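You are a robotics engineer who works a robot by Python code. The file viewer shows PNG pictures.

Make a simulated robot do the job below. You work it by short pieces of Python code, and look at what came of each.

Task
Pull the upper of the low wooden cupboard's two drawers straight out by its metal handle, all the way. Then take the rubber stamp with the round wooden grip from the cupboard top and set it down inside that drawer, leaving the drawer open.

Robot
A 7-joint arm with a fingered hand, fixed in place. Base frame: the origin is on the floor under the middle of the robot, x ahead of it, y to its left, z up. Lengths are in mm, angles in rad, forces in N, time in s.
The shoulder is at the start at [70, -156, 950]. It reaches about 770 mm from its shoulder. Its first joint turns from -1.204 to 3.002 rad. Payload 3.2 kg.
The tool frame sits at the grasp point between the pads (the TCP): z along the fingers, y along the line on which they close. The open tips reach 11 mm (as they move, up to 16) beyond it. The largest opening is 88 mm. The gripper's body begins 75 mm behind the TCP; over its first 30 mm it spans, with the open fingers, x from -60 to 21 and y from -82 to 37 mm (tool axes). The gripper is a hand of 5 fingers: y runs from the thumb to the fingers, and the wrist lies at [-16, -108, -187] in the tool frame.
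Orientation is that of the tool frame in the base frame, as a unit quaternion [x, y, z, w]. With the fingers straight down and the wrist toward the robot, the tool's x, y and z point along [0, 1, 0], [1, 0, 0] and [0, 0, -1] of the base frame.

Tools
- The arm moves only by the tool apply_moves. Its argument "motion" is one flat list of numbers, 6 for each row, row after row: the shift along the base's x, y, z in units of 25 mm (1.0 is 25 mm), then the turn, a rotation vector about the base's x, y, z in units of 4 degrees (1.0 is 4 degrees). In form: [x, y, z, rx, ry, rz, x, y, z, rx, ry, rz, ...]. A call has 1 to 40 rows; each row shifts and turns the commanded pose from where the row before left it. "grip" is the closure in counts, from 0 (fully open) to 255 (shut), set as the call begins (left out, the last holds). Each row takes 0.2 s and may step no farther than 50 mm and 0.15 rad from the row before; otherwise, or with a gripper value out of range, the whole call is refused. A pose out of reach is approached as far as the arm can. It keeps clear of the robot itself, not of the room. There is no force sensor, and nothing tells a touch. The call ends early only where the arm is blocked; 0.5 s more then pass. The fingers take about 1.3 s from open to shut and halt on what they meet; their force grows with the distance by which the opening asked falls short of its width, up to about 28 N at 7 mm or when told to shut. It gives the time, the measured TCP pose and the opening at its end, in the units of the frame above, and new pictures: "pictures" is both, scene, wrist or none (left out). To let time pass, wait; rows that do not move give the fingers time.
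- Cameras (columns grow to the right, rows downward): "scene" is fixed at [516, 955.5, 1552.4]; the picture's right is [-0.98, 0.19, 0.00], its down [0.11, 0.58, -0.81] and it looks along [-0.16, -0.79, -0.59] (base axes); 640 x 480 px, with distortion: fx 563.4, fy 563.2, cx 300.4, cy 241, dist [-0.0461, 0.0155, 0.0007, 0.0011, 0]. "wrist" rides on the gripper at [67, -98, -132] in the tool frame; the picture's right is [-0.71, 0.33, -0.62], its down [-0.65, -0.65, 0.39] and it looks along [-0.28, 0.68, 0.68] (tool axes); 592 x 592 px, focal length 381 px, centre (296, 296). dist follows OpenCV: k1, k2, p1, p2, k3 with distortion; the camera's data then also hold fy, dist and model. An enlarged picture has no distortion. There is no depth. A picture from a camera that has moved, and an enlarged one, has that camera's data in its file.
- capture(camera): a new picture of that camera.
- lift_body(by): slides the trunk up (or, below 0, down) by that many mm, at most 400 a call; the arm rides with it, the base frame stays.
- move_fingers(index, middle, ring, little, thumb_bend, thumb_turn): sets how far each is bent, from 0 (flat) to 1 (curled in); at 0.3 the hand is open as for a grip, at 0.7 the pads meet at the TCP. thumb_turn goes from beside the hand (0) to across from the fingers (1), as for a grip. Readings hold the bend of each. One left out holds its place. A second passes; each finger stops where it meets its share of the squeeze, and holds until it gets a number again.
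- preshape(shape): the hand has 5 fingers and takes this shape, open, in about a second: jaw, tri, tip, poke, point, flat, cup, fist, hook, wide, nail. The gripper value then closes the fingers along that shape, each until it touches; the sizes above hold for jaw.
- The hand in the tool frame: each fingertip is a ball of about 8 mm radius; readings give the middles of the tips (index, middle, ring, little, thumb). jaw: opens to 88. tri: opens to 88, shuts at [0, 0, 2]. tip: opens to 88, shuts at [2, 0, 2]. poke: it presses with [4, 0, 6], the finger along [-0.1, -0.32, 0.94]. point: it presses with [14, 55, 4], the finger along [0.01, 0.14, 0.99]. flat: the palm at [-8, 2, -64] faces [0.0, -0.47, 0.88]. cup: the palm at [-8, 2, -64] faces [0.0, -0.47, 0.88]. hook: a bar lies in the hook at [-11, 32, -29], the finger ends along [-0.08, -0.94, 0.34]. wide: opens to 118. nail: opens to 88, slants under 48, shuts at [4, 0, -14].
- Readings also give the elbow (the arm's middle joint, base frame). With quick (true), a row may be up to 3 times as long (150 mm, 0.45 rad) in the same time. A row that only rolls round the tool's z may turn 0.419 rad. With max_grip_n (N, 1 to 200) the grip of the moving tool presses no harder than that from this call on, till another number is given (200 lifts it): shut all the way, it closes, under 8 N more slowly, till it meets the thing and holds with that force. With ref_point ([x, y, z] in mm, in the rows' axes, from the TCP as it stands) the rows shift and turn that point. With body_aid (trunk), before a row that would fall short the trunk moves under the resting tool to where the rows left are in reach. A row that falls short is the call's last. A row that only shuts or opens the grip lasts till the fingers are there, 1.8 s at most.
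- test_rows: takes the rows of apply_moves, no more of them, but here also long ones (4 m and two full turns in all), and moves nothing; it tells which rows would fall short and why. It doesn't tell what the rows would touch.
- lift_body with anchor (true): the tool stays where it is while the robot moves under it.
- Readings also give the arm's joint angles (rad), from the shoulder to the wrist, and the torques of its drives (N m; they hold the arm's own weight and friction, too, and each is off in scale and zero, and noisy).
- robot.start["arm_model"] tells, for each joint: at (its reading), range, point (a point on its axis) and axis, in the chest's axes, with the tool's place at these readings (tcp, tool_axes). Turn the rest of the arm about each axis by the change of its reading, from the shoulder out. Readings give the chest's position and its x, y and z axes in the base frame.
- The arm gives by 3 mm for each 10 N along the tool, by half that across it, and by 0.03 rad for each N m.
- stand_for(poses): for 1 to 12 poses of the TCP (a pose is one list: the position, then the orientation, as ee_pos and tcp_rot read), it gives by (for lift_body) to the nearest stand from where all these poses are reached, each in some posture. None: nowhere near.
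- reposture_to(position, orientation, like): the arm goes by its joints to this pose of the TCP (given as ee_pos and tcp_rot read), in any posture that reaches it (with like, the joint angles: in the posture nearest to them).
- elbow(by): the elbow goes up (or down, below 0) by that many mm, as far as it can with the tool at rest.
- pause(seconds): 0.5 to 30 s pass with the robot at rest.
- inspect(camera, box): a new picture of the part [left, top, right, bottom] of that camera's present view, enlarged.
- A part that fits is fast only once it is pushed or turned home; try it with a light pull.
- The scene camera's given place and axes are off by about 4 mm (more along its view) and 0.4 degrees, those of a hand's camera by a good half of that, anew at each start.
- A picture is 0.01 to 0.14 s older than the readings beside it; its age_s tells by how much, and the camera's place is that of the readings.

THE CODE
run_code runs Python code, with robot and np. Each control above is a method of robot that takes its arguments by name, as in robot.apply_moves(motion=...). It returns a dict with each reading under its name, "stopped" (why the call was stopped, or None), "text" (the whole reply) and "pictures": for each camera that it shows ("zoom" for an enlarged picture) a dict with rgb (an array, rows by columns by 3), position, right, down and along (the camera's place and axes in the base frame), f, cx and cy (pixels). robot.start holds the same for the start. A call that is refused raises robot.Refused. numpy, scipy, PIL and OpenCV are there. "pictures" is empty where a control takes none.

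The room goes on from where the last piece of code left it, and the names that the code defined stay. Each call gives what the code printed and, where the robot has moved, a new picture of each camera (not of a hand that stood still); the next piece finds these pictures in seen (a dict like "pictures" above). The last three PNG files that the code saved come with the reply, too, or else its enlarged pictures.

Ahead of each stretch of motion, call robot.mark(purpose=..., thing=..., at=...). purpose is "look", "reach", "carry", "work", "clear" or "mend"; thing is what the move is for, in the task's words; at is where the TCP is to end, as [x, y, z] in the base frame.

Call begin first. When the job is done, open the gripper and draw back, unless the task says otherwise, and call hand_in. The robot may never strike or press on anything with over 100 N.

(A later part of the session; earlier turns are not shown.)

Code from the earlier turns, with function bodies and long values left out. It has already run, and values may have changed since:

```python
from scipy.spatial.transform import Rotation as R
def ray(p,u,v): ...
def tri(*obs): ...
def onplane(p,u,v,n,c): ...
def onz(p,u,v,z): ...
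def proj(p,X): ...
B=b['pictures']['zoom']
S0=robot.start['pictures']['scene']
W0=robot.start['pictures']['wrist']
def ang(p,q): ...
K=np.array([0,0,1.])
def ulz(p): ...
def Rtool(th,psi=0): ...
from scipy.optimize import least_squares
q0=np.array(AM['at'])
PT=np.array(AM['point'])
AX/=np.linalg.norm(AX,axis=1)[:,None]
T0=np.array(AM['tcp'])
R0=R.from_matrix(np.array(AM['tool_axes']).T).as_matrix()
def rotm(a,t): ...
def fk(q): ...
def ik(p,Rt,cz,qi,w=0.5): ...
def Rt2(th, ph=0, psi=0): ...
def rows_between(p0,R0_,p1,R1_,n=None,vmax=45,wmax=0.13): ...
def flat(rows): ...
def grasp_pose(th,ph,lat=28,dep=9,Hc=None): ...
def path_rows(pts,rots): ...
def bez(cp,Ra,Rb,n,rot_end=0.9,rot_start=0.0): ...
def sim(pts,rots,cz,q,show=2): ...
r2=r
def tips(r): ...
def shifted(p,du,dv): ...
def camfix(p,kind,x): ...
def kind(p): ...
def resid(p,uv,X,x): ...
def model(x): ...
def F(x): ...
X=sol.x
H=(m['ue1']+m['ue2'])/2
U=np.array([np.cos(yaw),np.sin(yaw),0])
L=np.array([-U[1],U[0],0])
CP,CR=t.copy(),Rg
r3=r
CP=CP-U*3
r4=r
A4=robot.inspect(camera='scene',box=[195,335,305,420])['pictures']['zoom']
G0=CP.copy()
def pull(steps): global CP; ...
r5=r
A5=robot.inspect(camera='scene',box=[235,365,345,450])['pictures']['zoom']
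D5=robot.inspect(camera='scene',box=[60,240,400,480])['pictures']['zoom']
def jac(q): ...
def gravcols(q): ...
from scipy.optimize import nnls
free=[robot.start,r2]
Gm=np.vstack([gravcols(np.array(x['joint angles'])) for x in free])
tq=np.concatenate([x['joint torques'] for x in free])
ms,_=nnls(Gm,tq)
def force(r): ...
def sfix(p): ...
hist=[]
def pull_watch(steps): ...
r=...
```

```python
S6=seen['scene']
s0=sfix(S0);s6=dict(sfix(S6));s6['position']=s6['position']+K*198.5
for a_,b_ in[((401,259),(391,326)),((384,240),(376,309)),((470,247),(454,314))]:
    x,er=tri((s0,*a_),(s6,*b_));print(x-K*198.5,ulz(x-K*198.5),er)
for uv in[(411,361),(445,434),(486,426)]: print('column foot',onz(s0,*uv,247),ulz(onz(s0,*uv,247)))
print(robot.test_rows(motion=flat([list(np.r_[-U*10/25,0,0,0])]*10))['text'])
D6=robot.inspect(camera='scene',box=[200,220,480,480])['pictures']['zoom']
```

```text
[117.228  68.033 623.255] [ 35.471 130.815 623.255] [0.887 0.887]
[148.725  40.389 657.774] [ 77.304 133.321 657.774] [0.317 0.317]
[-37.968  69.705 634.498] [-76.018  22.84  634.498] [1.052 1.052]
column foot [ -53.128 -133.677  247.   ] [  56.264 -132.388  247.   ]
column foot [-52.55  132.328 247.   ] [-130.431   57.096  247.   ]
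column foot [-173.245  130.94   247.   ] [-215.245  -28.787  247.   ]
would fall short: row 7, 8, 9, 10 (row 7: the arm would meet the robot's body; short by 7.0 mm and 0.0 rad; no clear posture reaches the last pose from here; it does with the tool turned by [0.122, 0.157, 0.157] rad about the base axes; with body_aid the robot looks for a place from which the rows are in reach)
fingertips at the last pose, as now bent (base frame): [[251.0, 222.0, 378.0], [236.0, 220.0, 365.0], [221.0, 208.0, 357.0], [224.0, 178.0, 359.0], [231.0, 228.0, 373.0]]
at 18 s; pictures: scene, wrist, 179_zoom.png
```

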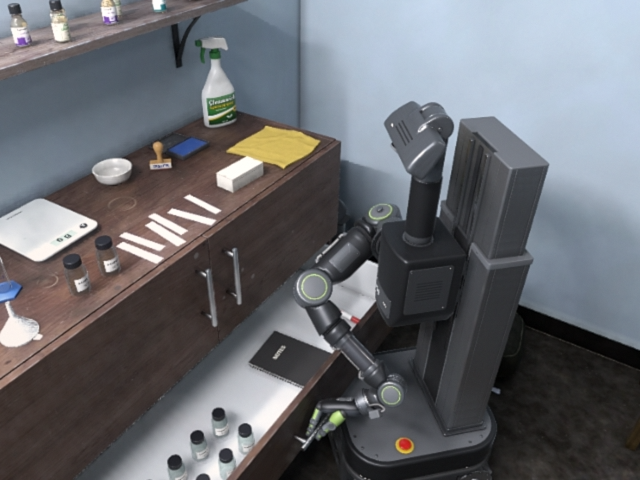

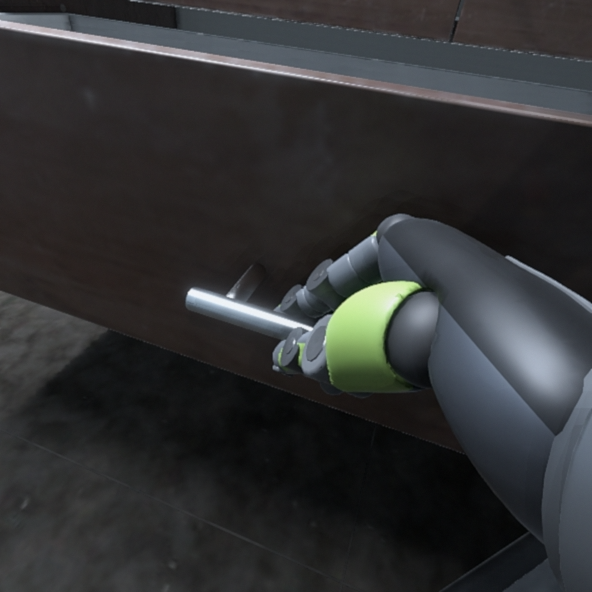

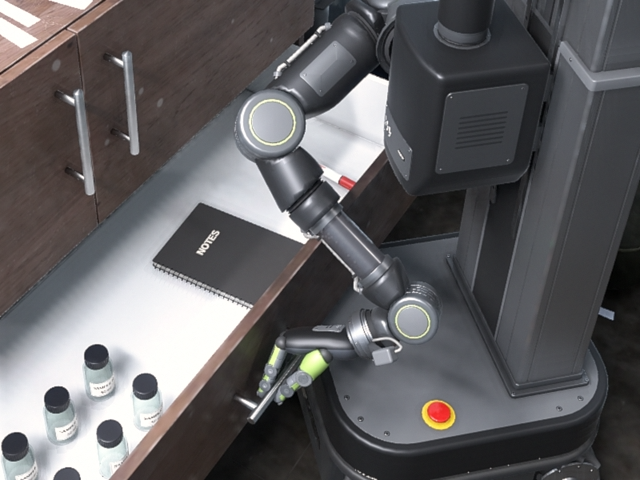

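```python
for steps in([5,8,7,3],[4,7,6,3],[4,6,5,2]):
    r,lag,f_=pull_watch(steps)
    if lag>13.5 or f_[0]<-26 or r['stopped']: break
print(r['text'])
```

```text
cmd 309.0 lag [ 7.3  0.2 -1.4] rot [-0.011 -0.004  0.008] None [0.59, 0.65, 0.71, 0.51, 0.79, 1.0] 4.6 [2.29, -11.32, 8.17, 6.37, -1.47, -0.73, 0.4] elbow [229. 148. 628.]
   force [-15.1  -3.6   6.6]
cmd 329.0 lag [25.7  1.9 -3.3] rot [-0.024  0.002  0.019] stopped in row 1: the arm was blocked; the commanded pose is now the measured one [0.59, 0.66, 0.71, 0.52, 0.78, 1.0] 3.9 [5.39, -7.35, 4.92, 5.13, -1.28, 0.29, 0.12] elbow [232.  68. 549.]
   force [-2.  -0.1  5.1]
time: 20.8
ee_pos: [290.2, 175.4, 369.2]
tcp_rot: [0.86, 0.391, 0.318, -0.075]
gripper_width: 3.9
shape: jaw
bend: [0.59, 0.66, 0.71, 0.52, 0.78, 1.0]
fingertips: [[8.4, 19.4, 2.4], [-8.5, 10.2, 5.0], [-28.1, 6.7, -0.9], [-44.3, 28.8, -13.6], [-1.5, 1.8, -0.8]]
joint angles: [0.658, -0.056, 1.197, 1.672, -0.248, 1.936, -0.356]
joint torques: [5.39, -7.35, 4.92, 5.13, -1.28, 0.29, 0.12]
elbow: [212.9, -114.9, 548.7]
joints allow a turn about the tool's z of: [0.524, -2.967]
trunk travel left (down, up): [-375.0, 465.0]
chest position: [-0.8, 0.0, 749.0]
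chest axes: [[1.0, 0.0003, 0.0001], [-0.0003, 1.0, 0.0002], [-0.0001, -0.0002, 1.0]]
stopped in row 1: the arm was blocked; the commanded pose is now the measured one
at 21 s; pictures: scene, wrist
```

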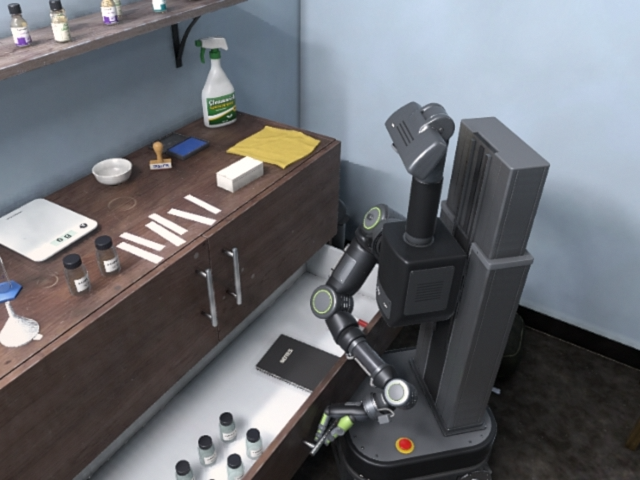

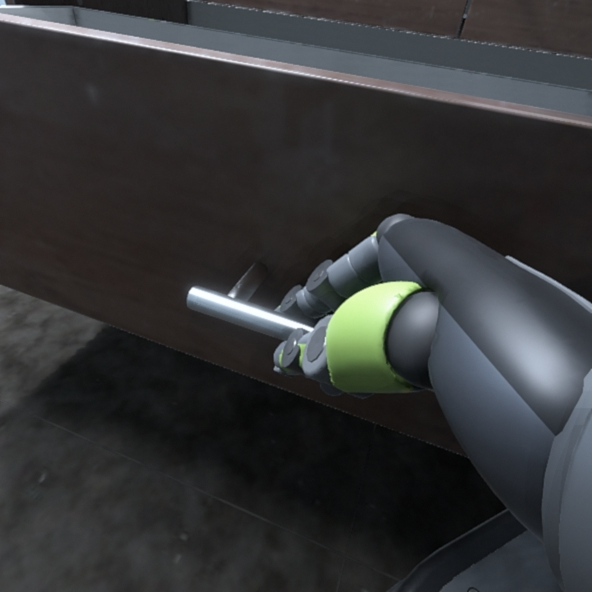

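```python
r7=r;CP=np.array(r['ee_pos']);CR_old=CR;CR=R.from_quat(r['tcp_rot'])
for x in hist[-3:]: print(x['joint angles'],x['time'],force(x))
q=np.array(r['joint angles']);ps=fk(q)[2]+r['chest position'];print([ulz(p).round() for p in ps])
D7=robot.inspect(camera='scene',box=[295,270,425,420])['pictures']['zoom']
D8=robot.inspect(camera='scene',box=[60,240,400,480])['pictures']['zoom']
A7=robot.inspect(camera='scene',box=[280,390,390,475])['pictures']['zoom']
```

```text
[1.234, -0.332, 0.829, 1.717, 0.503, 1.848, 0.206] 18.1 (array([-14.9,  -1.8,   4.8]), array([-0.9,  0.1,  0.7, -0.8,  0.1,  0.7,  0.3]))
[1.096, -0.326, 0.885, 1.658, 0.386, 1.918, 0.11] 19.3 (array([-15.1,  -3.6,   6.6]), array([-0.7,  0.2,  0.6, -0.5, -0. ,  0.4,  0.3]))
[0.658, -0.056, 1.197, 1.672, -0.248, 1.936, -0.356] 20.8 (array([-2. , -0.1,  5.1]), array([-0.4, -0.1,  0.6, -0.1,  0.2,  0.1, -0.1]))
[array([112., -15., 749.]), array([158., -62., 749.]), array([188., -27., 690.]), array([232.,  67., 548.]), array([151., 119., 516.]), array([-37., 198., 495.]), array([ -1., 226., 464.])]
at 21 s; pictures: 184_zoom.png, 185_zoom.png, 186_zoom.png
```

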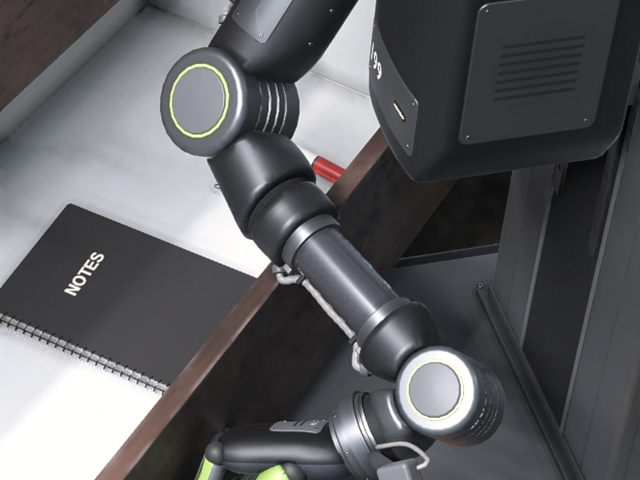

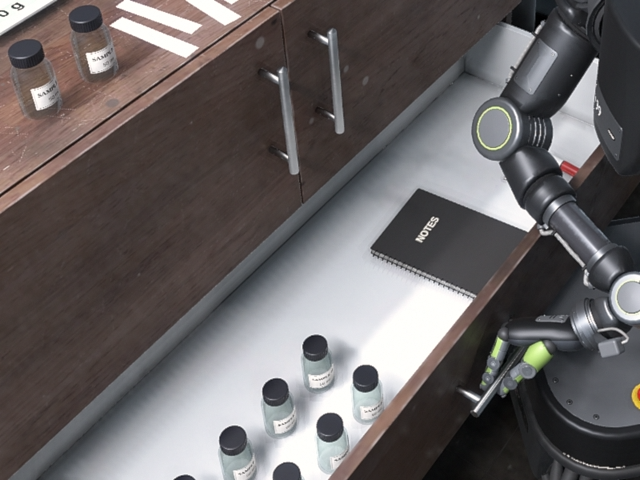

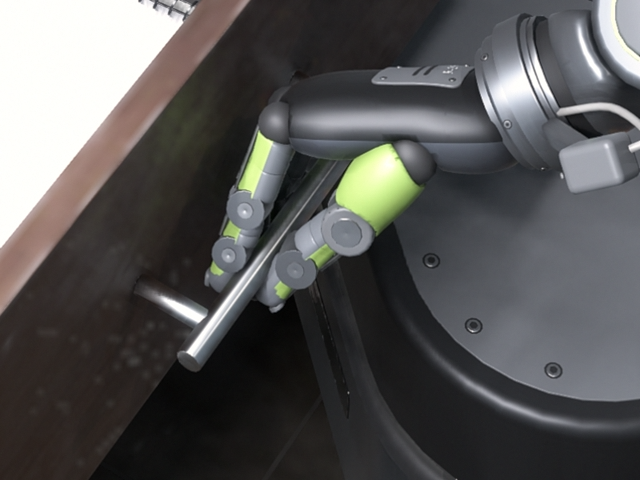

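```python
e7=ulz(onz(sfix(A7),189,361,380.5));print('end now',e7,'out',394.4-e7[0])
out7=394.4-e7[0];out5=394.4-232.75
d5=dict(sfix(D5));d5['position']=d5['position']-U*(out7-out5);d8=sfix(D8)
for nm,a_,b_ in[('notes corner',(301,213),(371,250)),('notes corner2',(358,157),(418,189)),('cap1',(237,297),(315,344)),('cap2',(283,325),(365,373)),('cap3',(196,337),(275,388))]:
    x,er=tri((d5,*a_),(d8,*b_));print(nm,ulz(x),er)
for z in(290,300):
    print(z,[ulz(onz(d8,*uv,z)).round() for uv in[(462,76),(300,229),(45,470)]])
for uv in[(330,478),(470,300),(600,148)]: print('front top inner',ulz(onz(d8,*uv,479)))
```

```text
end now [ 92.118 381.936 380.5  ] out 302.28235874452344
notes corner [401.908 192.435 310.011] [0.185 0.185]
notes corner2 [492.621 -61.901 180.418] [2.286 2.286]
cap1 [326.534 410.737 378.396] [0.102 0.102]
cap2 [248.919 404.043 366.565] [0.658 0.658]
cap3 [326.822 490.57  377.443] [0.3 0.3]
290 [array([ 530., -263.,  290.]), array([535., 207., 290.]), array([540., 705., 290.])]
300 [array([ 523., -252.,  300.]), array([528., 213., 300.]), array([533., 708., 300.])]
front top inner [147.697 590.001 479.   ]
front top inner [150.577 303.696 479.   ]
front top inner [140.954 -40.313 479.   ]
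at 21 s; pictures: none, as the robot has not moved
```

```python
SH=PT[1];L1=np.linalg.norm(PT[3]-PT[1]);L2=np.linalg.norm(PT[5]-PT[3]);WT=R0.T@(PT[5]-T0);print(L1,L2,WT)
def chestdist(a_,b_):
    pts=a_+np.linspace(0,1,15)[:,None]*(b_-a_)
    lo=np.array([-40,-70,-128]);hi=np.array([135,70,100])
    return np.linalg.norm(np.maximum(0,np.maximum(lo-pts,pts-hi)),axis=1).min()
def edge_d(a_,b_,uedge):
    pts=a_+np.linspace(0,1,40)[:,None]*(b_-a_);uu=pts@U
    du=np.maximum(0,np.maximum(uedge-uu,uu-uedge-18));dz=np.maximum(0,pts[:,2]-481);return np.hypot(du,dz).min()
def family(p,Rt,cz,qi,q1s):
    p=np.array(p)-[0,0,cz];Rm=Rt.as_matrix();out=[];q=qi.copy()
    for q1 in q1s:
        def f(x):
            a,b,_=fk(np.r_[q1,x]);return np.r_[a-p,200*R.from_matrix(b@Rm.T).as_rotvec()]
        s=least_squares(f,q[1:],method='lm');
        if np.linalg.norm(s.fun)<1: q=np.r_[q1,s.x];out.append(q)
    return out
for x in hist[-3:]:
    q=np.array(x['joint angles']);ps=fk(q)[2];c=np.array(x['chest position']);s=(G0-np.array(x['ee_pos']))@U
    print(round(s),chestdist(ps[2],ps[3]).round(),chestdist(ps[3],ps[5]).round(),edge_d(ps[3]+c,ps[5]+c,430-s).round())
qa=np.array(hist[-2]['joint angles'])
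piv_t=np.array([-12,8,-18.])  # bar contact in the tool frame
Pv0=G0+CR_old.apply(piv_t)
for th,ph,psi in[(83,39,0),(93,39,0),(93,43,5)]:
  for cz in(750,800,850):
    for s in(315,345,370):
        Rt=Rt2(th,ph,psi);p=Pv0-U*s-Rt.apply(piv_t)
        fam=family(p,Rt,cz,qa,np.arange(1.5,0.3,-0.1));txt=[]
        for q in fam:
            ps=fk(q)[2];c=np.array([0,0,cz])
            if q[1]>-0.33 and q[5]<1.92: txt.append('%.1f:j2 %.2f j6 %.2f c%d e%d'%(q[0],q[1],q[5],min(chestdist(ps[2],ps[3]),chestdist(ps[3],ps[5])),edge_d(ps[3]+c,ps[5]+c,440-s)))
        print(th,ph,psi,cz,s,txt[:4])
```

```text
250.084805616015 303.80554636148435 [ -16.254 -107.798 -186.863]
277 55.0 82.0 102.0
302 52.0 81.0 87.0
303 69.0 101.0 45.0
83 39 0 750 315 ['0.4:j2 -0.03 j6 1.88 c69 e31']
83 39 0 750 345 []
83 39 0 750 370 []
83 39 0 800 315 ['0.8:j2 -0.27 j6 1.86 c47 e91', '0.7:j2 -0.20 j6 1.86 c50 e82', '0.6:j2 -0.15 j6 1.85 c53 e75', '0.5:j2 -0.10 j6 1.82 c58 e69']
83 39 0 800 345 ['0.6:j2 -0.27 j6 1.87 c33 e78', '0.5:j2 -0.22 j6 1.85 c39 e71', '0.4:j2 -0.18 j6 1.82 c47 e66']
83 39 0 800 370 ['0.4:j2 -0.28 j6 1.84 c31 e69']
83 39 0 850 315 ['0.6:j2 -0.26 j6 1.72 c36 e107', '0.5:j2 -0.20 j6 1.70 c43 e102', '0.4:j2 -0.15 j6 1.67 c52 e98']
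83 39 0 850 345 ['0.4:j2 -0.27 j6 1.70 c33 e100']
83 39 0 850 370 []
93 39 0 750 315 ['1.2:j2 -0.32 j6 1.79 c55 e100', '1.1:j2 -0.24 j6 1.83 c60 e90', '1.0:j2 -0.18 j6 1.86 c65 e81', '0.9:j2 -0.12 j6 1.88 c69 e72']
93 39 0 750 345 ['1.0:j2 -0.31 j6 1.88 c50 e83', '0.9:j2 -0.25 j6 1.90 c53 e73', '0.8:j2 -0.20 j6 1.91 c56 e65', '0.7:j2 -0.15 j6 1.91 c57 e57']
93 39 0 750 370 ['0.5:j2 -0.17 j6 1.91 c46 e45', '0.4:j2 -0.14 j6 1.88 c52 e39']
93 39 0 800 315 ['1.0:j2 -0.28 j6 1.73 c54 e104', '0.9:j2 -0.20 j6 1.75 c60 e96', '0.8:j2 -0.14 j6 1.76 c64 e88', '0.7:j2 -0.08 j6 1.76 c67 e81']
93 39 0 800 345 ['0.8:j2 -0.27 j6 1.79 c47 e90', '0.7:j2 -0.20 j6 1.79 c50 e83', '0.6:j2 -0.15 j6 1.78 c52 e76', '0.5:j2 -0.11 j6 1.76 c56 e71']
93 39 0 800 370 ['0.7:j2 -0.31 j6 1.80 c35 e85', '0.6:j2 -0.26 j6 1.80 c36 e78', '0.5:j2 -0.21 j6 1.79 c41 e72', '0.4:j2 -0.17 j6 1.76 c48 e68']
93 39 0 850 315 ['0.8:j2 -0.25 j6 1.63 c50 e112', '0.7:j2 -0.17 j6 1.63 c54 e106', '0.6:j2 -0.11 j6 1.63 c58 e101', '0.5:j2 -0.07 j6 1.61 c63 e97']
93 39 0 850 345 ['0.7:j2 -0.31 j6 1.65 c35 e108', '0.6:j2 -0.24 j6 1.65 c39 e102', '0.5:j2 -0.18 j6 1.64 c45 e98', '0.4:j2 -0.14 j6 1.61 c53 e95']
93 39 0 850 370 ['0.5:j2 -0.29 j6 1.65 c28 e100', '0.4:j2 -0.24 j6 1.63 c38 e96']
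93 43 5 750 315 ['1.2:j2 -0.28 j6 1.77 c59 e90', '1.1:j2 -0.20 j6 1.80 c65 e81', '1.0:j2 -0.13 j6 1.82 c70 e72', '0.9:j2 -0.07 j6 1.83 c75 e64']
93 43 5 750 345 ['1.0:j2 -0.26 j6 1.85 c56 e74', '0.9:j2 -0.20 j6 1.86 c60 e65', '0.8:j2 -0.14 j6 1.86 c64 e57', '0.7:j2 -0.09 j6 1.85 c66 e49']
93 43 5 750 370 ['0.9:j2 -0.31 j6 1.87 c47 e67', '0.8:j2 -0.25 j6 1.88 c50 e58', '0.7:j2 -0.19 j6 1.88 c52 e51', '0.6:j2 -0.14 j6 1.86 c53 e44']
93 43 5 800 315 ['1.1:j2 -0.33 j6 1.67 c52 e103', '1.0:j2 -0.23 j6 1.70 c59 e94', '0.9:j2 -0.15 j6 1.71 c66 e86', '0.8:j2 -0.08 j6 1.71 c71 e79']
93 43 5 800 345 ['0.9:j2 -0.29 j6 1.74 c50 e88', '0.8:j2 -0.21 j6 1.74 c55 e80', '0.7:j2 -0.14 j6 1.74 c59 e73', '0.6:j2 -0.09 j6 1.72 c62 e67']
93 43 5 800 370 ['0.8:j2 -0.33 j6 1.76 c40 e82', '0.7:j2 -0.25 j6 1.76 c43 e75', '0.6:j2 -0.19 j6 1.75 c46 e69', '0.5:j2 -0.14 j6 1.72 c52 e63']
93 43 5 850 315 ['0.9:j2 -0.30 j6 1.58 c49 e109', '0.8:j2 -0.20 j6 1.59 c57 e102', '0.7:j2 -0.12 j6 1.59 c63 e96', '0.6:j2 -0.05 j6 1.57 c68 e91']
93 43 5 850 345 ['0.7:j2 -0.25 j6 1.62 c43 e97', '0.6:j2 -0.18 j6 1.61 c48 e91', '0.5:j2 -0.12 j6 1.58 c56 e87', '0.4:j2 -0.07 j6 1.55 c64 e85']
93 43 5 850 370 ['0.6:j2 -0.29 j6 1.62 c31 e93', '0.5:j2 -0.22 j6 1.61 c39 e89', '0.4:j2 -0.17 j6 1.58 c49 e85']
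at 21 s; pictures: none, as the robot has not moved
```

```python
robot.mark(purpose='mend',thing='upper drawer (lift the forearm off its edge)',at=[float(x) for x in CP])
r=robot.lift_body(by=60,anchor=True);print(r['text'],r['stopped'])
def armcheck(r,s=None):
    q=np.array(r['joint angles']);ps=fk(q)[2];c=np.array(r['chest position']);s=(G0-np.array(r['ee_pos']))@U if s is None else s
    print('s',round(s),'chest',chestdist(ps[2],ps[3]).round(),chestdist(ps[3],ps[5]).round(),'edge',edge_d(ps[3]+c,ps[5]+c,430-s).round())
armcheck(r);print(force(r));print(ulz(np.array(r['ee_pos'])-CP))
r8=r
```

```text
time: 22.5
ee_pos: [290.5, 175.6, 369.4]
tcp_rot: [0.862, 0.388, 0.318, -0.076]
gripper_width: 3.8
shape: jaw
bend: [0.59, 0.66, 0.71, 0.55, 0.78, 1.0]
fingertips: [[8.4, 19.4, 2.4], [-8.5, 10.2, 5.0], [-28.1, 6.7, -0.9], [-42.7, 27.6, -13.5], [-1.3, 1.5, -0.2]]
joint angles: [0.578, -0.093, 1.145, 1.445, -0.281, 1.796, -0.257]
joint torques: [5.94, -8.7, 5.34, 5.22, -2.09, 0.56, 0.13]
elbow: [192.7, -106.8, 593.1]
trunk travel left (down, up): [-435.0, 405.0]
chest position: [1.9, 0.1, 807.2]
chest axes: [[1.0, 0.0001, -0.0003], [-0.0001, 1.0, 0.0], [0.0003, 0.0, 1.0]] None
s 303 chest 61.0 106.0 edge 74.0
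(array([-1.3,  1.3,  7.8]), array([-0.5, -0. ,  0.8, -0.2,  0. ,  0.1, -0.2]))
[0.073 0.353 0.2  ]
at 23 s; pictures: scene, wrist
```

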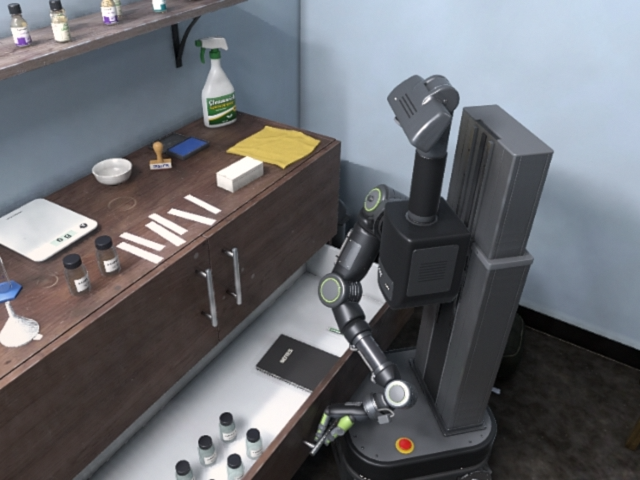

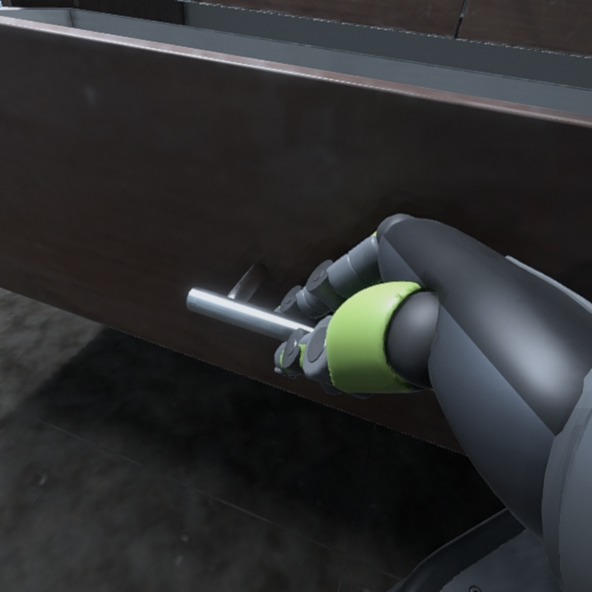

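```python
def pull_plan(steps,rolls,P,Rr):
    pv=P+Rr.apply(piv_t);pts=[P];rots=[Rr]
    for s,a_ in zip(steps,rolls):
        pv=pv-U*s;Rr=R.from_rotvec(L*np.radians(a_))*Rr;pts.append(pv-Rr.apply(piv_t));rots.append(Rr)
    return pts,rots
for roll in(0,6,9):
    pts,rots=pull_plan([8]*9,[roll/3]*3+[0]*6,CP,CR)
    print(roll,robot.test_rows(motion=flat(path_rows(pts,rots)))['text'][:160])
```

```text
0 would fall short: row 5, 6, 7, 8, 9 (row 5: the arm would meet the robot's body; short by 7.0 mm and 0.0 rad; no clear posture reaches the last pose from here; 
6 would fall short: row 7, 8, 9 (row 7: the arm would meet the robot's body; short by 6.0 mm and 0.0 rad; no clear posture reaches the last pose from here; it doe
9 would fall short: row 8, 9 (row 8: the arm would meet the robot's body; short by 7.0 mm and 0.0 rad; no clear posture reaches the last pose from here; it does w
at 23 s; pictures: scene, wrist
```

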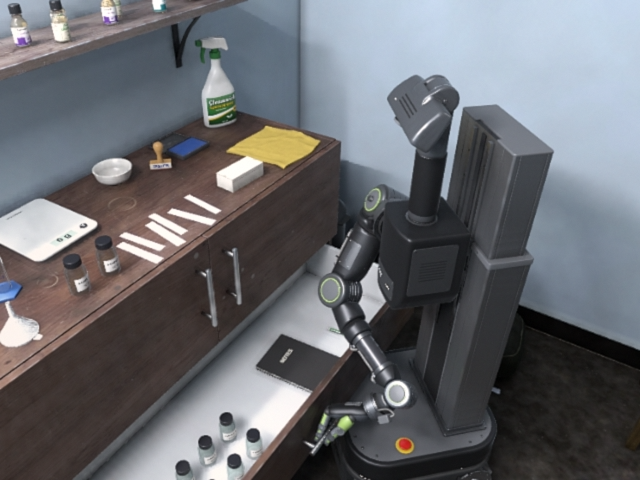

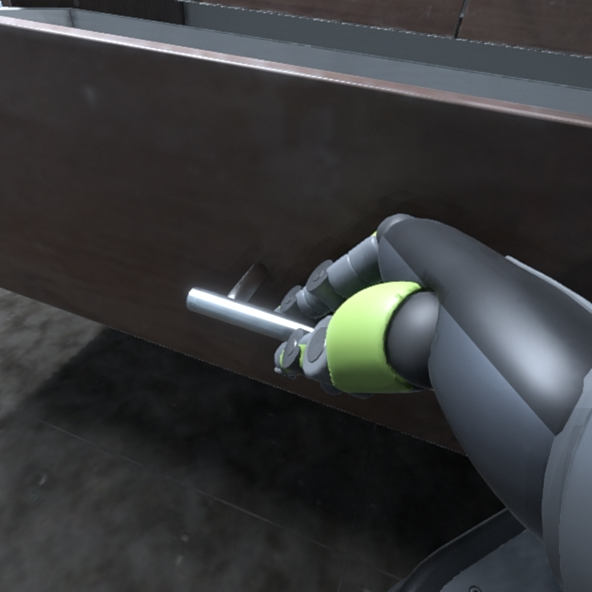

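```python
robot.mark(purpose='work',thing='upper drawer',at=[float(x) for x in CP-U*30])
def pull2(steps,rolls):
    global CP,CR
    pts,rots=pull_plan(steps,rolls,CP,CR);rows=path_rows(pts,rots)
    tr=robot.test_rows(motion=flat(rows))
    if 'would fall short' in tr: print(tr['text']);return None
    r=robot.apply_moves(motion=flat(rows));CP,CR=pts[-1],rots[-1]
    dr=(R.from_quat(r['tcp_rot'])*CR.inv()).as_rotvec()
    print('cmd',round((G0-CP)@U,1),'lag',ulz(np.array(r['ee_pos'])-CP).round(1),'rot',ulz(dr).round(3),r['stopped'],r['bend'],r['joint angles'],force(r)[0]);armcheck(r)
    if r['stopped']: CP=np.array(r['ee_pos']);CR=R.from_quat(r['tcp_rot'])
    return r
r=pull2([5,7,7,5,2],[1,1.5,1.5,1,0]);r9=r
A9=robot.inspect(camera='scene',box=[280,390,390,475])['pictures']['zoom']
```

```text
cmd 329.9 lag [8.  0.8 0.3] rot [-0.002 -0.006 -0.009] None [0.58, 0.68, 0.71, 0.49, 0.78, 1.0] [0.557, -0.113, 1.166, 1.452, -0.253, 1.773, -0.241] [-13.7  -1.2   5.5]
s 322 chest 57.0 104.0 edge 74.0
at 24 s; pictures: scene, wrist, 195_zoom.png
```

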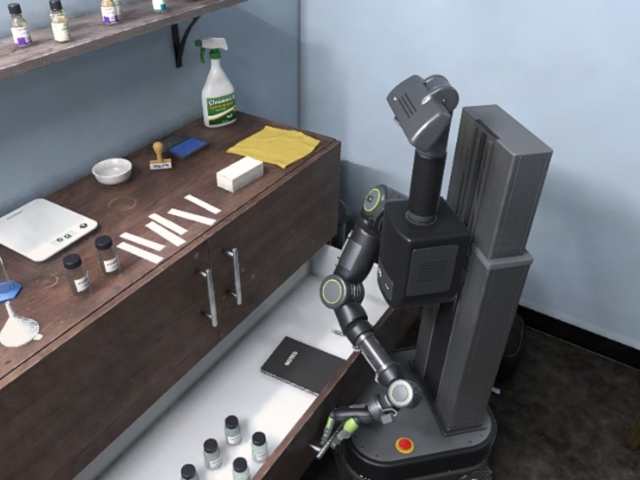

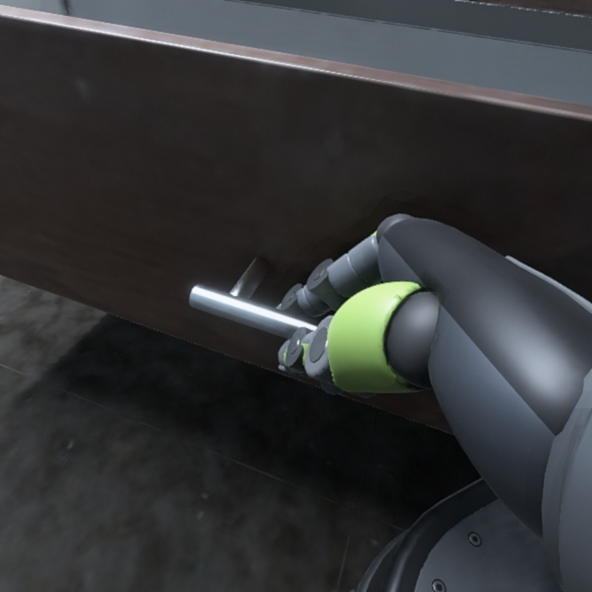

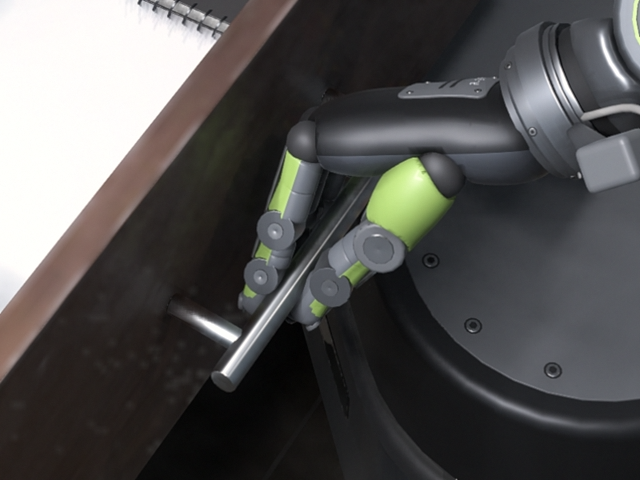

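```python
print('out',394.4-ulz(onz(sfix(A9),224,381,380.5))[0])
r=pull2([5,7,7,3],[1,1.5,1.5,0]);r10=r
A10=robot.inspect(camera='scene',box=[290,395,400,480])['pictures']['zoom']
```

```text
out 319.43669184413983
cmd 352.4 lag [ 9.  -0.4 -0.4] rot [-0.007 -0.005 -0.003] None [0.57, 0.66, 0.71, 0.45, 0.79, 1.0] [0.305, -0.073, 1.381, 1.438, -0.518, 1.67, -0.401] [-13.9   0.7   7.5]
s 343 chest 64.0 114.0 edge 67.0
at 26 s; pictures: scene, wrist, 199_zoom.png
```

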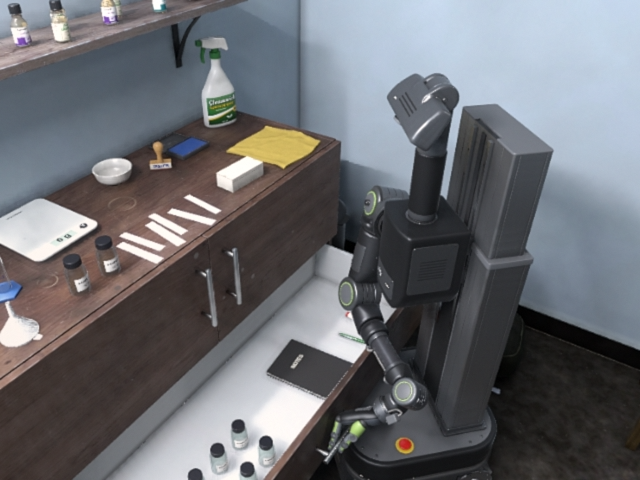

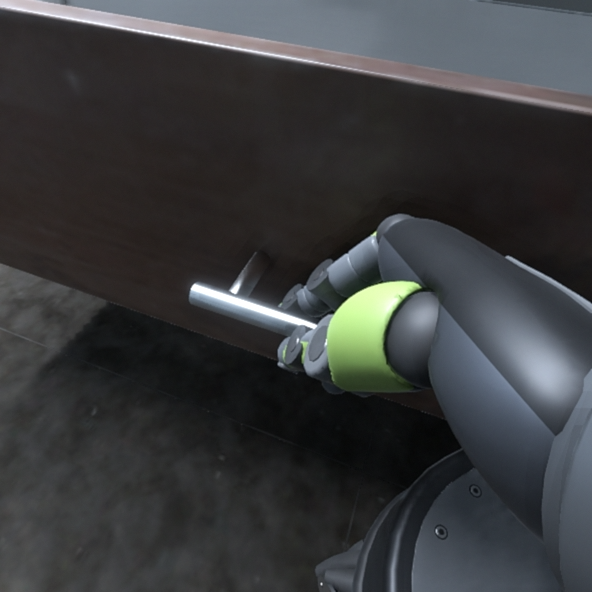

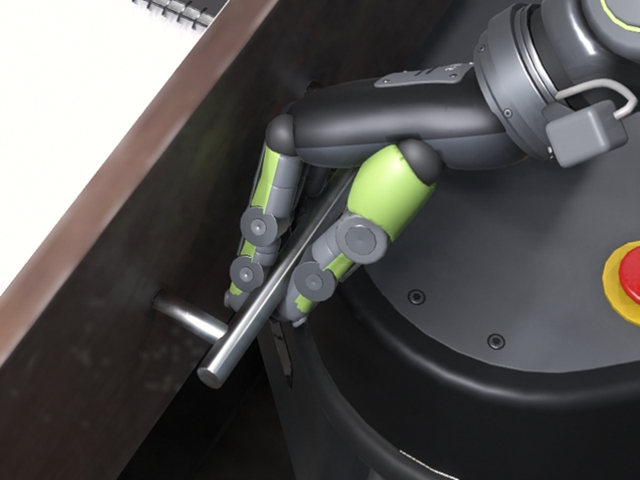

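```python
out=394.4-ulz(onz(sfix(A10),209,377,380.5))[0];print('out',out)
Hn=H-U*out;Pm=np.array(r['ee_pos']);Rm=R.from_quat(r['tcp_rot'])
print('bar in tool',Rm.inv().apply(Hn+L*20-Pm),Rm.inv().apply(L))
kn=np.array([[9,26,-73],[-10,29,-77],[-28,28,-76],[-45,24,-73],[-50,20,-85]]+r['fingertips'][:4])
def turned(P,Rr,dth,dph,dpsi,s):
    pv=P+Rr.apply(piv_t)-U*s;R2=R.from_rotvec(np.radians(L*dth+U*dph+K*dpsi))*Rr;return pv-R2.apply(piv_t),R2
for dth,dph,dpsi in[(0,0,0),(3,0,0),(6,0,0),(3,3,0),(3,0,4),(3,3,3),(4,5,0),(4,5,3)]:
    p2,R2=turned(Pm,Rm,dth,dph,dpsi,0)
    kk=np.array([ulz(p2+R2.apply(k)-Hn) for k in kn])
    pts=[CP];rots=[CR]
    for k in range(1,11):
        fr=min(1,k/3);a_,b_=turned(CP,CR,dth*fr,dph*fr,dpsi*fr,4*k);pts.append(a_);rots.append(b_)
    tr=robot.test_rows(motion=flat(path_rows(pts,rots)))
    print((dth,dph,dpsi),'u',kk[:,0].round(),'z',kk[3:5,2].round(),'l',kk[3:5,1].round(),tr['text'][:40])
```

```text
out 339.57677753180667
bar in tool [ -1.937  10.309 -14.969] [0.795 0.018 0.607]
(0, 0, 0) u [18. 21. 20. 16. 12. 11. -1. -3. 24.] z [19. 26.] l [-49. -61.] would fall short: row 3, 4, 5, 6, 7, 8, 
(3, 0, 0) u [21. 23. 22. 17. 14. 11. -2. -4. 23.] z [19. 25.] l [-49. -61.] would fall short: row 5, 6, 7, 8, 9, 10 
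(6, 0, 0) u [24. 26. 23. 18. 15. 10. -2. -5. 22.] z [17. 24.] l [-49. -61.] would fall short: row 8, 9, 10 (row 8: t
(3, 3, 0) u [21. 23. 22. 17. 13. 11. -2. -4. 23.] z [15. 22.] l [-50. -62.] would fall short: row 7, 8, 9, 10 (row 7
(3, 0, 4) u [22. 26. 25. 21. 18.  8. -3. -4. 25.] z [18. 25.] l [-48. -59.] would fall short: row 9, 10 (row 9: the 
(3, 3, 3) u [22. 25. 24. 20. 17.  9. -2. -4. 24.] z [15. 22.] l [-49. -61.] would fall short: row 10 (row 10: the ar
(4, 5, 0) u [22. 24. 22. 17. 14. 11. -2. -5. 23.] z [13. 19.] l [-51. -63.] would fall short: row 9, 10 (row 9: the 
(4, 5, 3) u [23. 26. 25. 20. 18.  9. -3. -5. 24.] z [13. 19.] l [-50. -62.] every row is in reach
fingertips at the
at 26 s; pictures: scene, wrist
```

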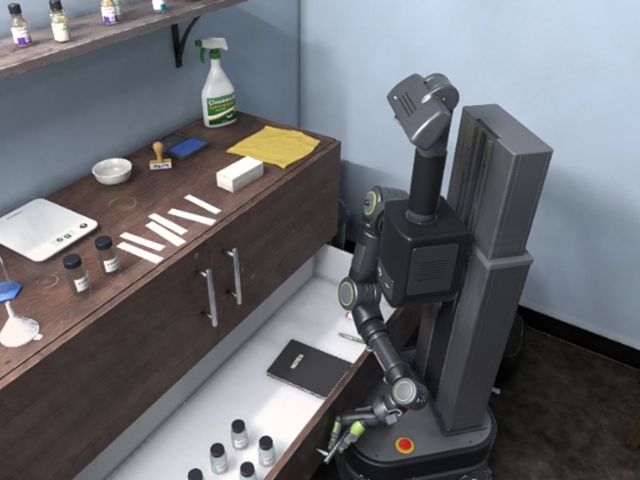

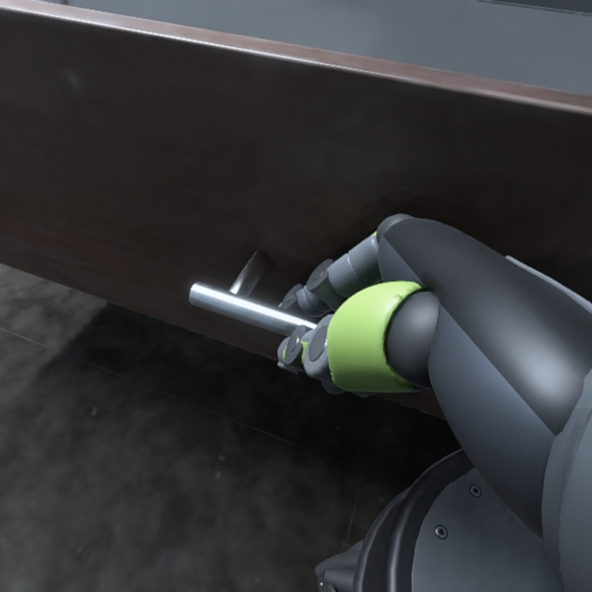

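```python
def pull3(steps,fr,turn):
    global CP,CR
    pts=[CP];rots=[CR]
    for s,f_ in zip(np.cumsum(steps),fr):
        a_,b_=turned(CP,CR,*(np.array(turn)*f_),s);pts.append(a_);rots.append(b_)
    rows=path_rows(pts,rots);tr=robot.test_rows(motion=flat(rows))
    if 'would fall short' in tr: print(tr['text']);return None
    r=robot.apply_moves(motion=flat(rows));CP,CR=pts[-1],rots[-1]
    dr=(R.from_quat(r['tcp_rot'])*CR.inv()).as_rotvec()
    print('cmd',round((G0-CP)@U,1),'lag',ulz(np.array(r['ee_pos'])-CP).round(1),'rot',ulz(dr).round(3),r['stopped'],r['bend'],r['joint angles'],force(r)[0]);armcheck(r)
    if r['stopped']: CP=np.array(r['ee_pos']);CR=R.from_quat(r['tcp_rot'])
    return r
r=pull3([4,6,6,4],[.3,.65,.9,1],(3,3,2));r11=r
A11=robot.inspect(camera='scene',box=[290,395,400,480])['pictures']['zoom']
```

```text
cmd 373.4 lag [15.  -0.1 -0.4] rot [-0.014 -0.013 -0.014] None [0.56, 0.66, 0.71, 0.48, 0.79, 1.0] [0.297, -0.068, 1.354, 1.45, -0.534, 1.63, -0.356] [-22.   -3.1   8.9]
s 358 chest 65.0 115.0 edge 64.0
at 27 s; pictures: scene, wrist, 212_zoom.png
```

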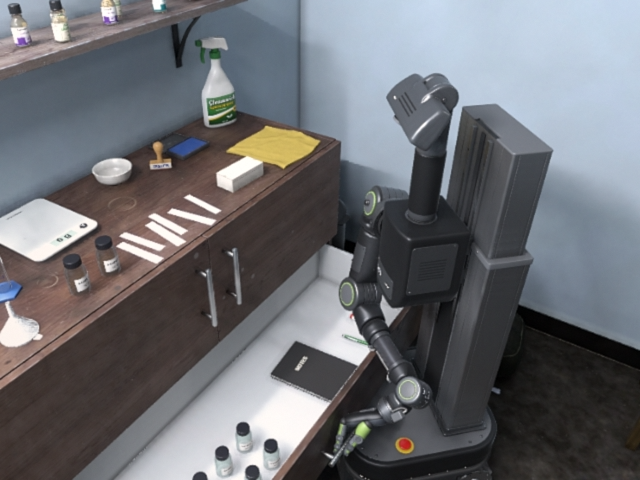

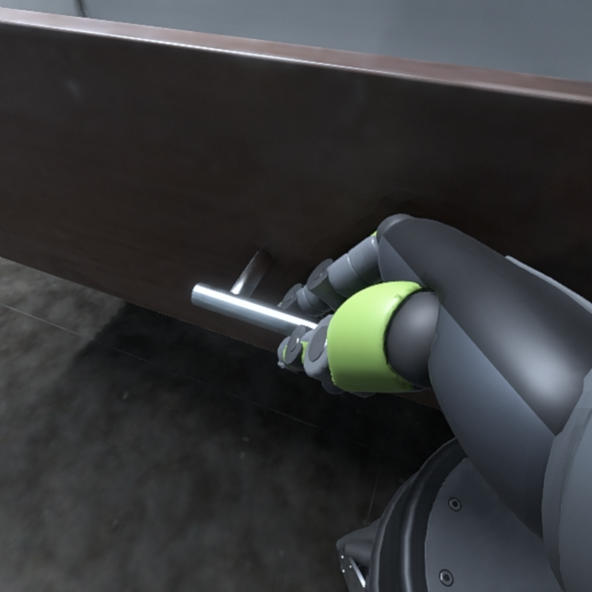

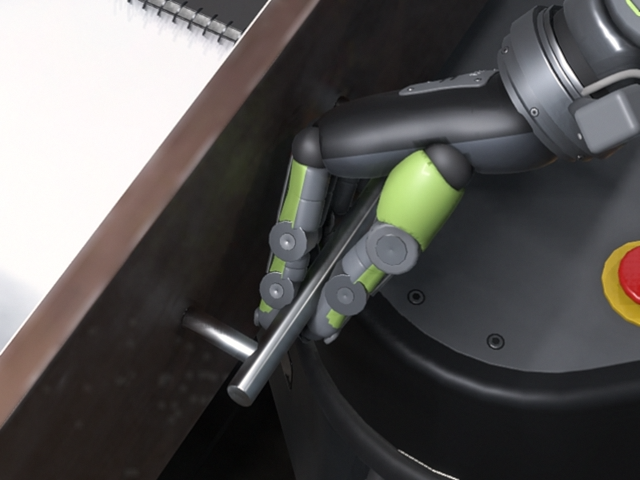

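```python
print('out',394.4-ulz(onz(sfix(A11),239,395,380.5))[0])
r=pull3([3,3],[.5,1],(0,0,0));r12=r
A12=robot.inspect(camera='scene',box=[290,395,400,480])['pictures']['zoom']
D12=robot.inspect(camera='scene',box=[360,290,460,400])['pictures']['zoom']
```

```text
out 354.1557642767082
cmd 379.4 lag [19.3 -1.2 -2. ] rot [-0.013 -0.011 -0.002] None [0.55, 0.65, 0.71, 0.47, 0.79, 1.0] [0.211, -0.049, 1.429, 1.456, -0.635, 1.583, -0.421] [-31.6  -4.8   8.4]
s 360 chest 68.0 120.0 edge 62.0
at 28 s; pictures: scene, wrist, 216_zoom.png, 217_zoom.png
```

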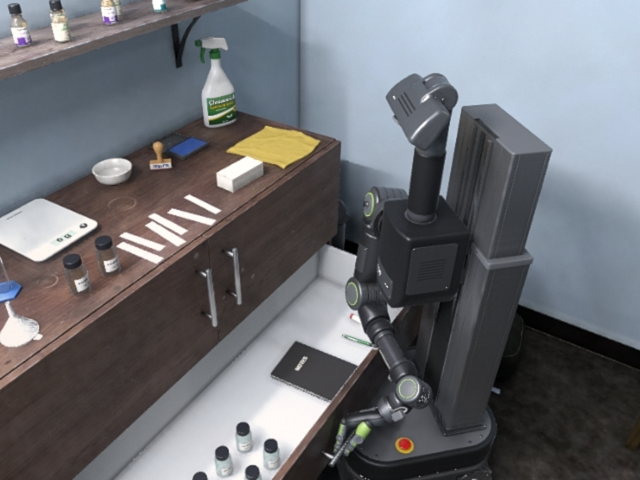

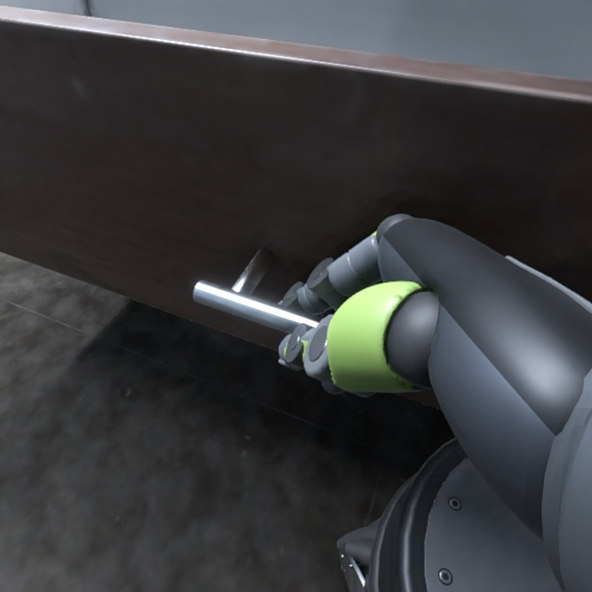

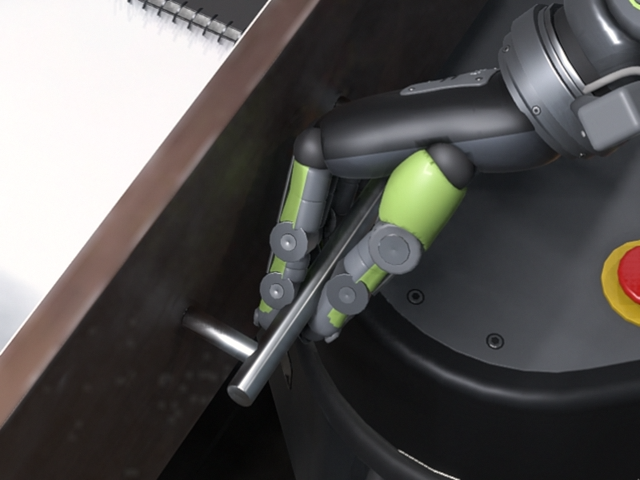

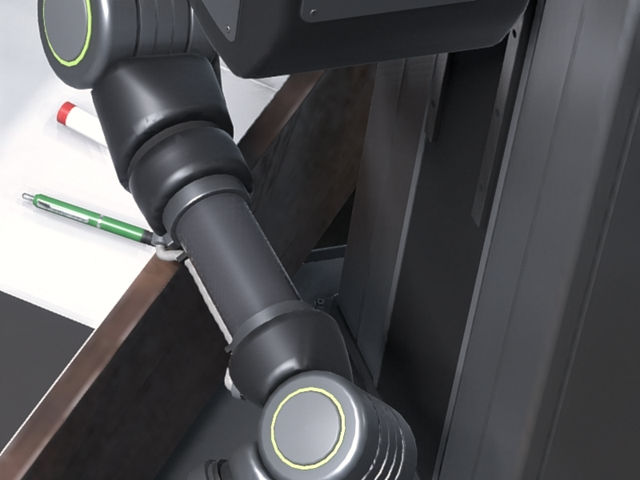

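```python
OUT=354.2;Hn=H-U*OUT
robot.mark(purpose='clear',thing="upper drawer's metal handle",at=[float(x) for x in np.array(r['ee_pos'])+K*190])
Pm=np.array(r['ee_pos']);Rm=R.from_quat(r['tcp_rot'])
print('TCP rel bar',ulz(Pm-Hn),'cmd',ulz(CP-Hn))
# aim: bar at tool y = +9 with the unloaded orientation
yb=CR.inv().apply(Hn+L*10-CP)[1];ax=CR.apply([0,1,0])@U;du=(yb-9)/ax;print(yb,du)
r=robot.apply_moves(motion=flat([list(np.r_[U*du*f_/25,0,0,0]) for f_ in(.5,.35,.15)]+[[0]*6]*2),grip=128);CP=CP+U*du
print(r['text']);r13=r
print([ulz(x-Hn).round(1) for x in tips(r)],force(r)[0])
A13=robot.inspect(camera='scene',box=[290,395,400,480])['pictures']['zoom']
Bf=sfix(B);ZT=823.0
p1=onz(Bf,201,321,ZT);p2=onz(Bf,329,310,ZT);dv=(p2-p1)/np.linalg.norm(p2-p1);nv=np.array([dv[1],-dv[0],0])
zt=onplane(Bf,195,286,nv,nv@p1)[2];cc=np.mean([onz(Bf,*uv,zt) for uv in[(193,286),(329,273),(326,249),(193,260)]],0)
KN=onplane(Bf,244,171,nv,nv@cc);print('stamp',cc,'knob',KN,ulz(KN),'top',onplane(Bf,244,140,nv,nv@cc))
s0=sfix(S0);uw=ulz(onz(s0,50,194,ZT))[0];print('wall u',uw)
print('bracket',ulz(onplane(s0,179,66,U,uw)),ulz(onplane(s0,175,25,U,uw)))
zs=onplane(s0,175,25,U,uw)[2]
for z in(zs,zs+40,zs+80): print(z,ulz(onz(s0,0,79,z)),ulz(onz(s0,245,0,z)))
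print('spray',ulz(onz(s0,220,122,ZT)),'bowl',ulz(onz(s0,112,176,ZT)),'pad',ulz(onz(Bf,411,259,ZT)),ulz(onz(Bf,294,218,ZT)))
```

```text
TCP rel bar [-12.973  29.608 -10.481] cmd [-32.26   30.848  -8.455]
30.098120911499937 21.21674444567218
time: 29.4
ee_pos: [249.6, 218.9, 376.3]
tcp_rot: [0.859, 0.368, 0.304, -0.185]
gripper_width: 47.6
shape: jaw
bend: [0.44, 0.54, 0.51, 0.33, 0.5, 1.0]
fingertips: [[8.7, 37.2, 2.5], [-10.0, 25.8, 2.7], [-27.9, 28.8, 1.1], [-45.4, 45.9, -19.5], [-0.6, -29.7, 1.9]]
joint angles: [0.218, -0.038, 1.429, 1.478, -0.632, 1.578, -0.398]
joint torques: [4.28, -4.05, 4.51, 3.83, -1.57, 1.99, 0.15]
elbow: [119.8, -118.2, 566.6]
joints allow a turn about the tool's z of: [0.349, -3.665]
trunk travel left (down, up): [-435.0, 405.0]
chest position: [0.5, 1.5, 809.6]
chest axes: [[1.0, 0.0003, 0.0005], [-0.0003, 1.0, -0.0007], [-0.0005, 0.0007, 1.0]]
[array([21.3, 43.4, -3.8]), array([  9.6,  28.9, -15.2]), array([ 12.3,  14.5, -26.1]), array([ 31.2, -11.2, -23.8]), array([-45.3,  32.4,  -3.2])] [ 8.7 -2.6  3.7]
stamp [ 618.052 -441.898  839.674] knob [ 618.479 -441.902  884.578] [750.446 120.931 884.578] top [ 616.479 -441.886  898.571]
wall u 885.451333175783
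bracket [ 885.451 -122.245 1007.691] [ 885.451 -125.554 1124.343]
1124.3427021722605 [ 909.658  402.766 1124.343] [ 905.339 -469.893 1124.343]
1164.3427021722605 [ 796.768  461.921 1164.343] [ 792.85  -329.763 1164.343]
1204.3427021722605 [ 683.878  521.076 1204.343] [ 680.361 -189.634 1204.343]
spray [ 808.366 -194.403  823.   ] bowl [824.757 228.502 823.   ] pad [725.487  57.413 823.   ] [795.51   57.613 823.   ]
at 29 s; pictures: scene, wrist, 220_zoom.png
```

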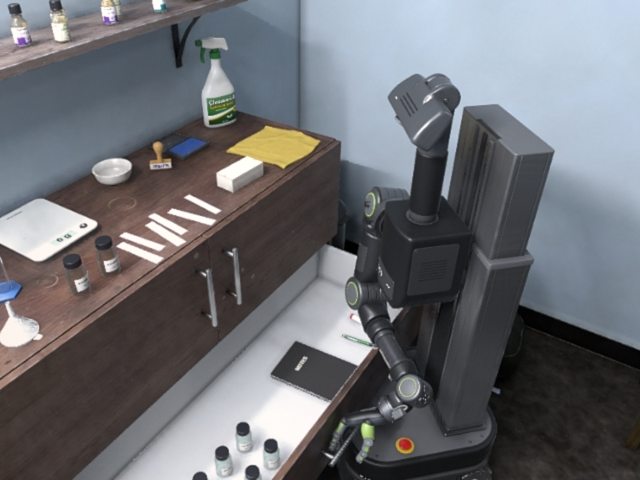

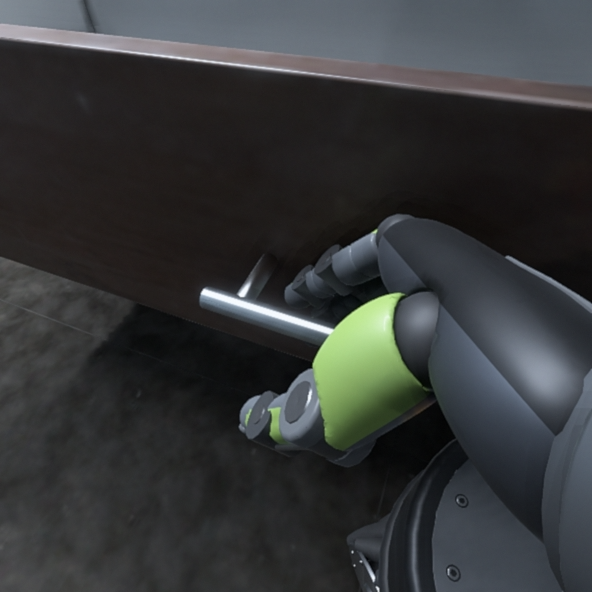

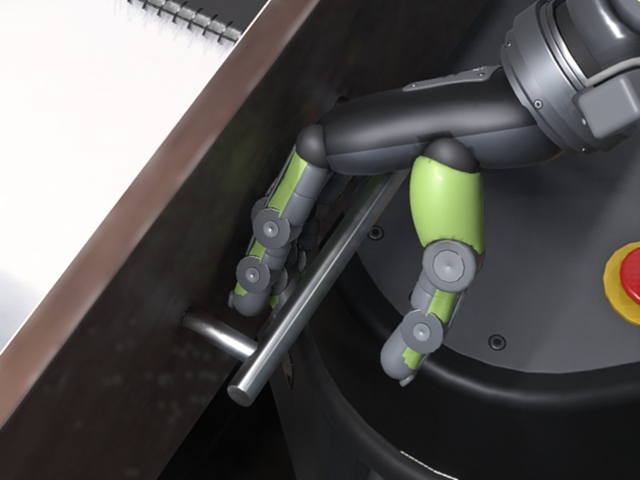

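```python
r=robot.move_fingers(index=0.51,middle=0.5,ring=0.5,little=0.52);print(r['text']);r14=r
print(ulz(np.array(r['ee_pos'])-Hn),[ulz(x-Hn).round(1) for x in tips(r)],force(r)[0])
w0=sfix(W0)
print('bracket w',ulz(onplane(w0,512,141,U,uw)),ulz(onplane(w0,588,25,U,uw)))
A14=robot.inspect(camera='scene',box=[290,395,400,480])['pictures']['zoom']
```

```text
time: 30.8
ee_pos: [249.6, 218.8, 376.3]
tcp_rot: [0.859, 0.37, 0.304, -0.183]
gripper_width: 43.8
shape: fingers
bend: [0.52, 0.52, 0.5, 0.37, 0.5, 1.0]
fingertips: [[7.6, 28.2, 2.3], [-9.9, 27.1, 4.1], [-27.3, 29.9, 0.9], [-45.1, 42.1, -17.3], [-1.3, -29.4, 2.9]]
joint angles: [0.22, -0.038, 1.428, 1.48, -0.632, 1.578, -0.403]
joint torques: [4.11, -4.16, 4.24, 3.76, -1.42, 2.01, 0.3]
elbow: [121.9, -120.2, 566.0]
trunk travel left (down, up): [-435.0, 405.0]
chest position: [0.6, 1.3, 809.6]
chest axes: [[1.0, 0.0001, 0.0006], [-0.0001, 1.0, -0.0007], [-0.0006, 0.0007, 1.0]]
[-15.5    33.157  -4.181] [array([12.4, 42. , -3.4]), array([ 10.9,  29.9, -16.2]), array([ 13.7,  14.9, -25.5]), array([ 27.4,  -9.8, -24.6]), array([-45.1,  32.4,  -4.6])] [ 8.2 -2.8  3.4]
bracket w [ 885.451  723.099 1004.846] [ 885.451  831.255 1184.388]
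at 31 s; pictures: scene, wrist, 223_zoom.png
```

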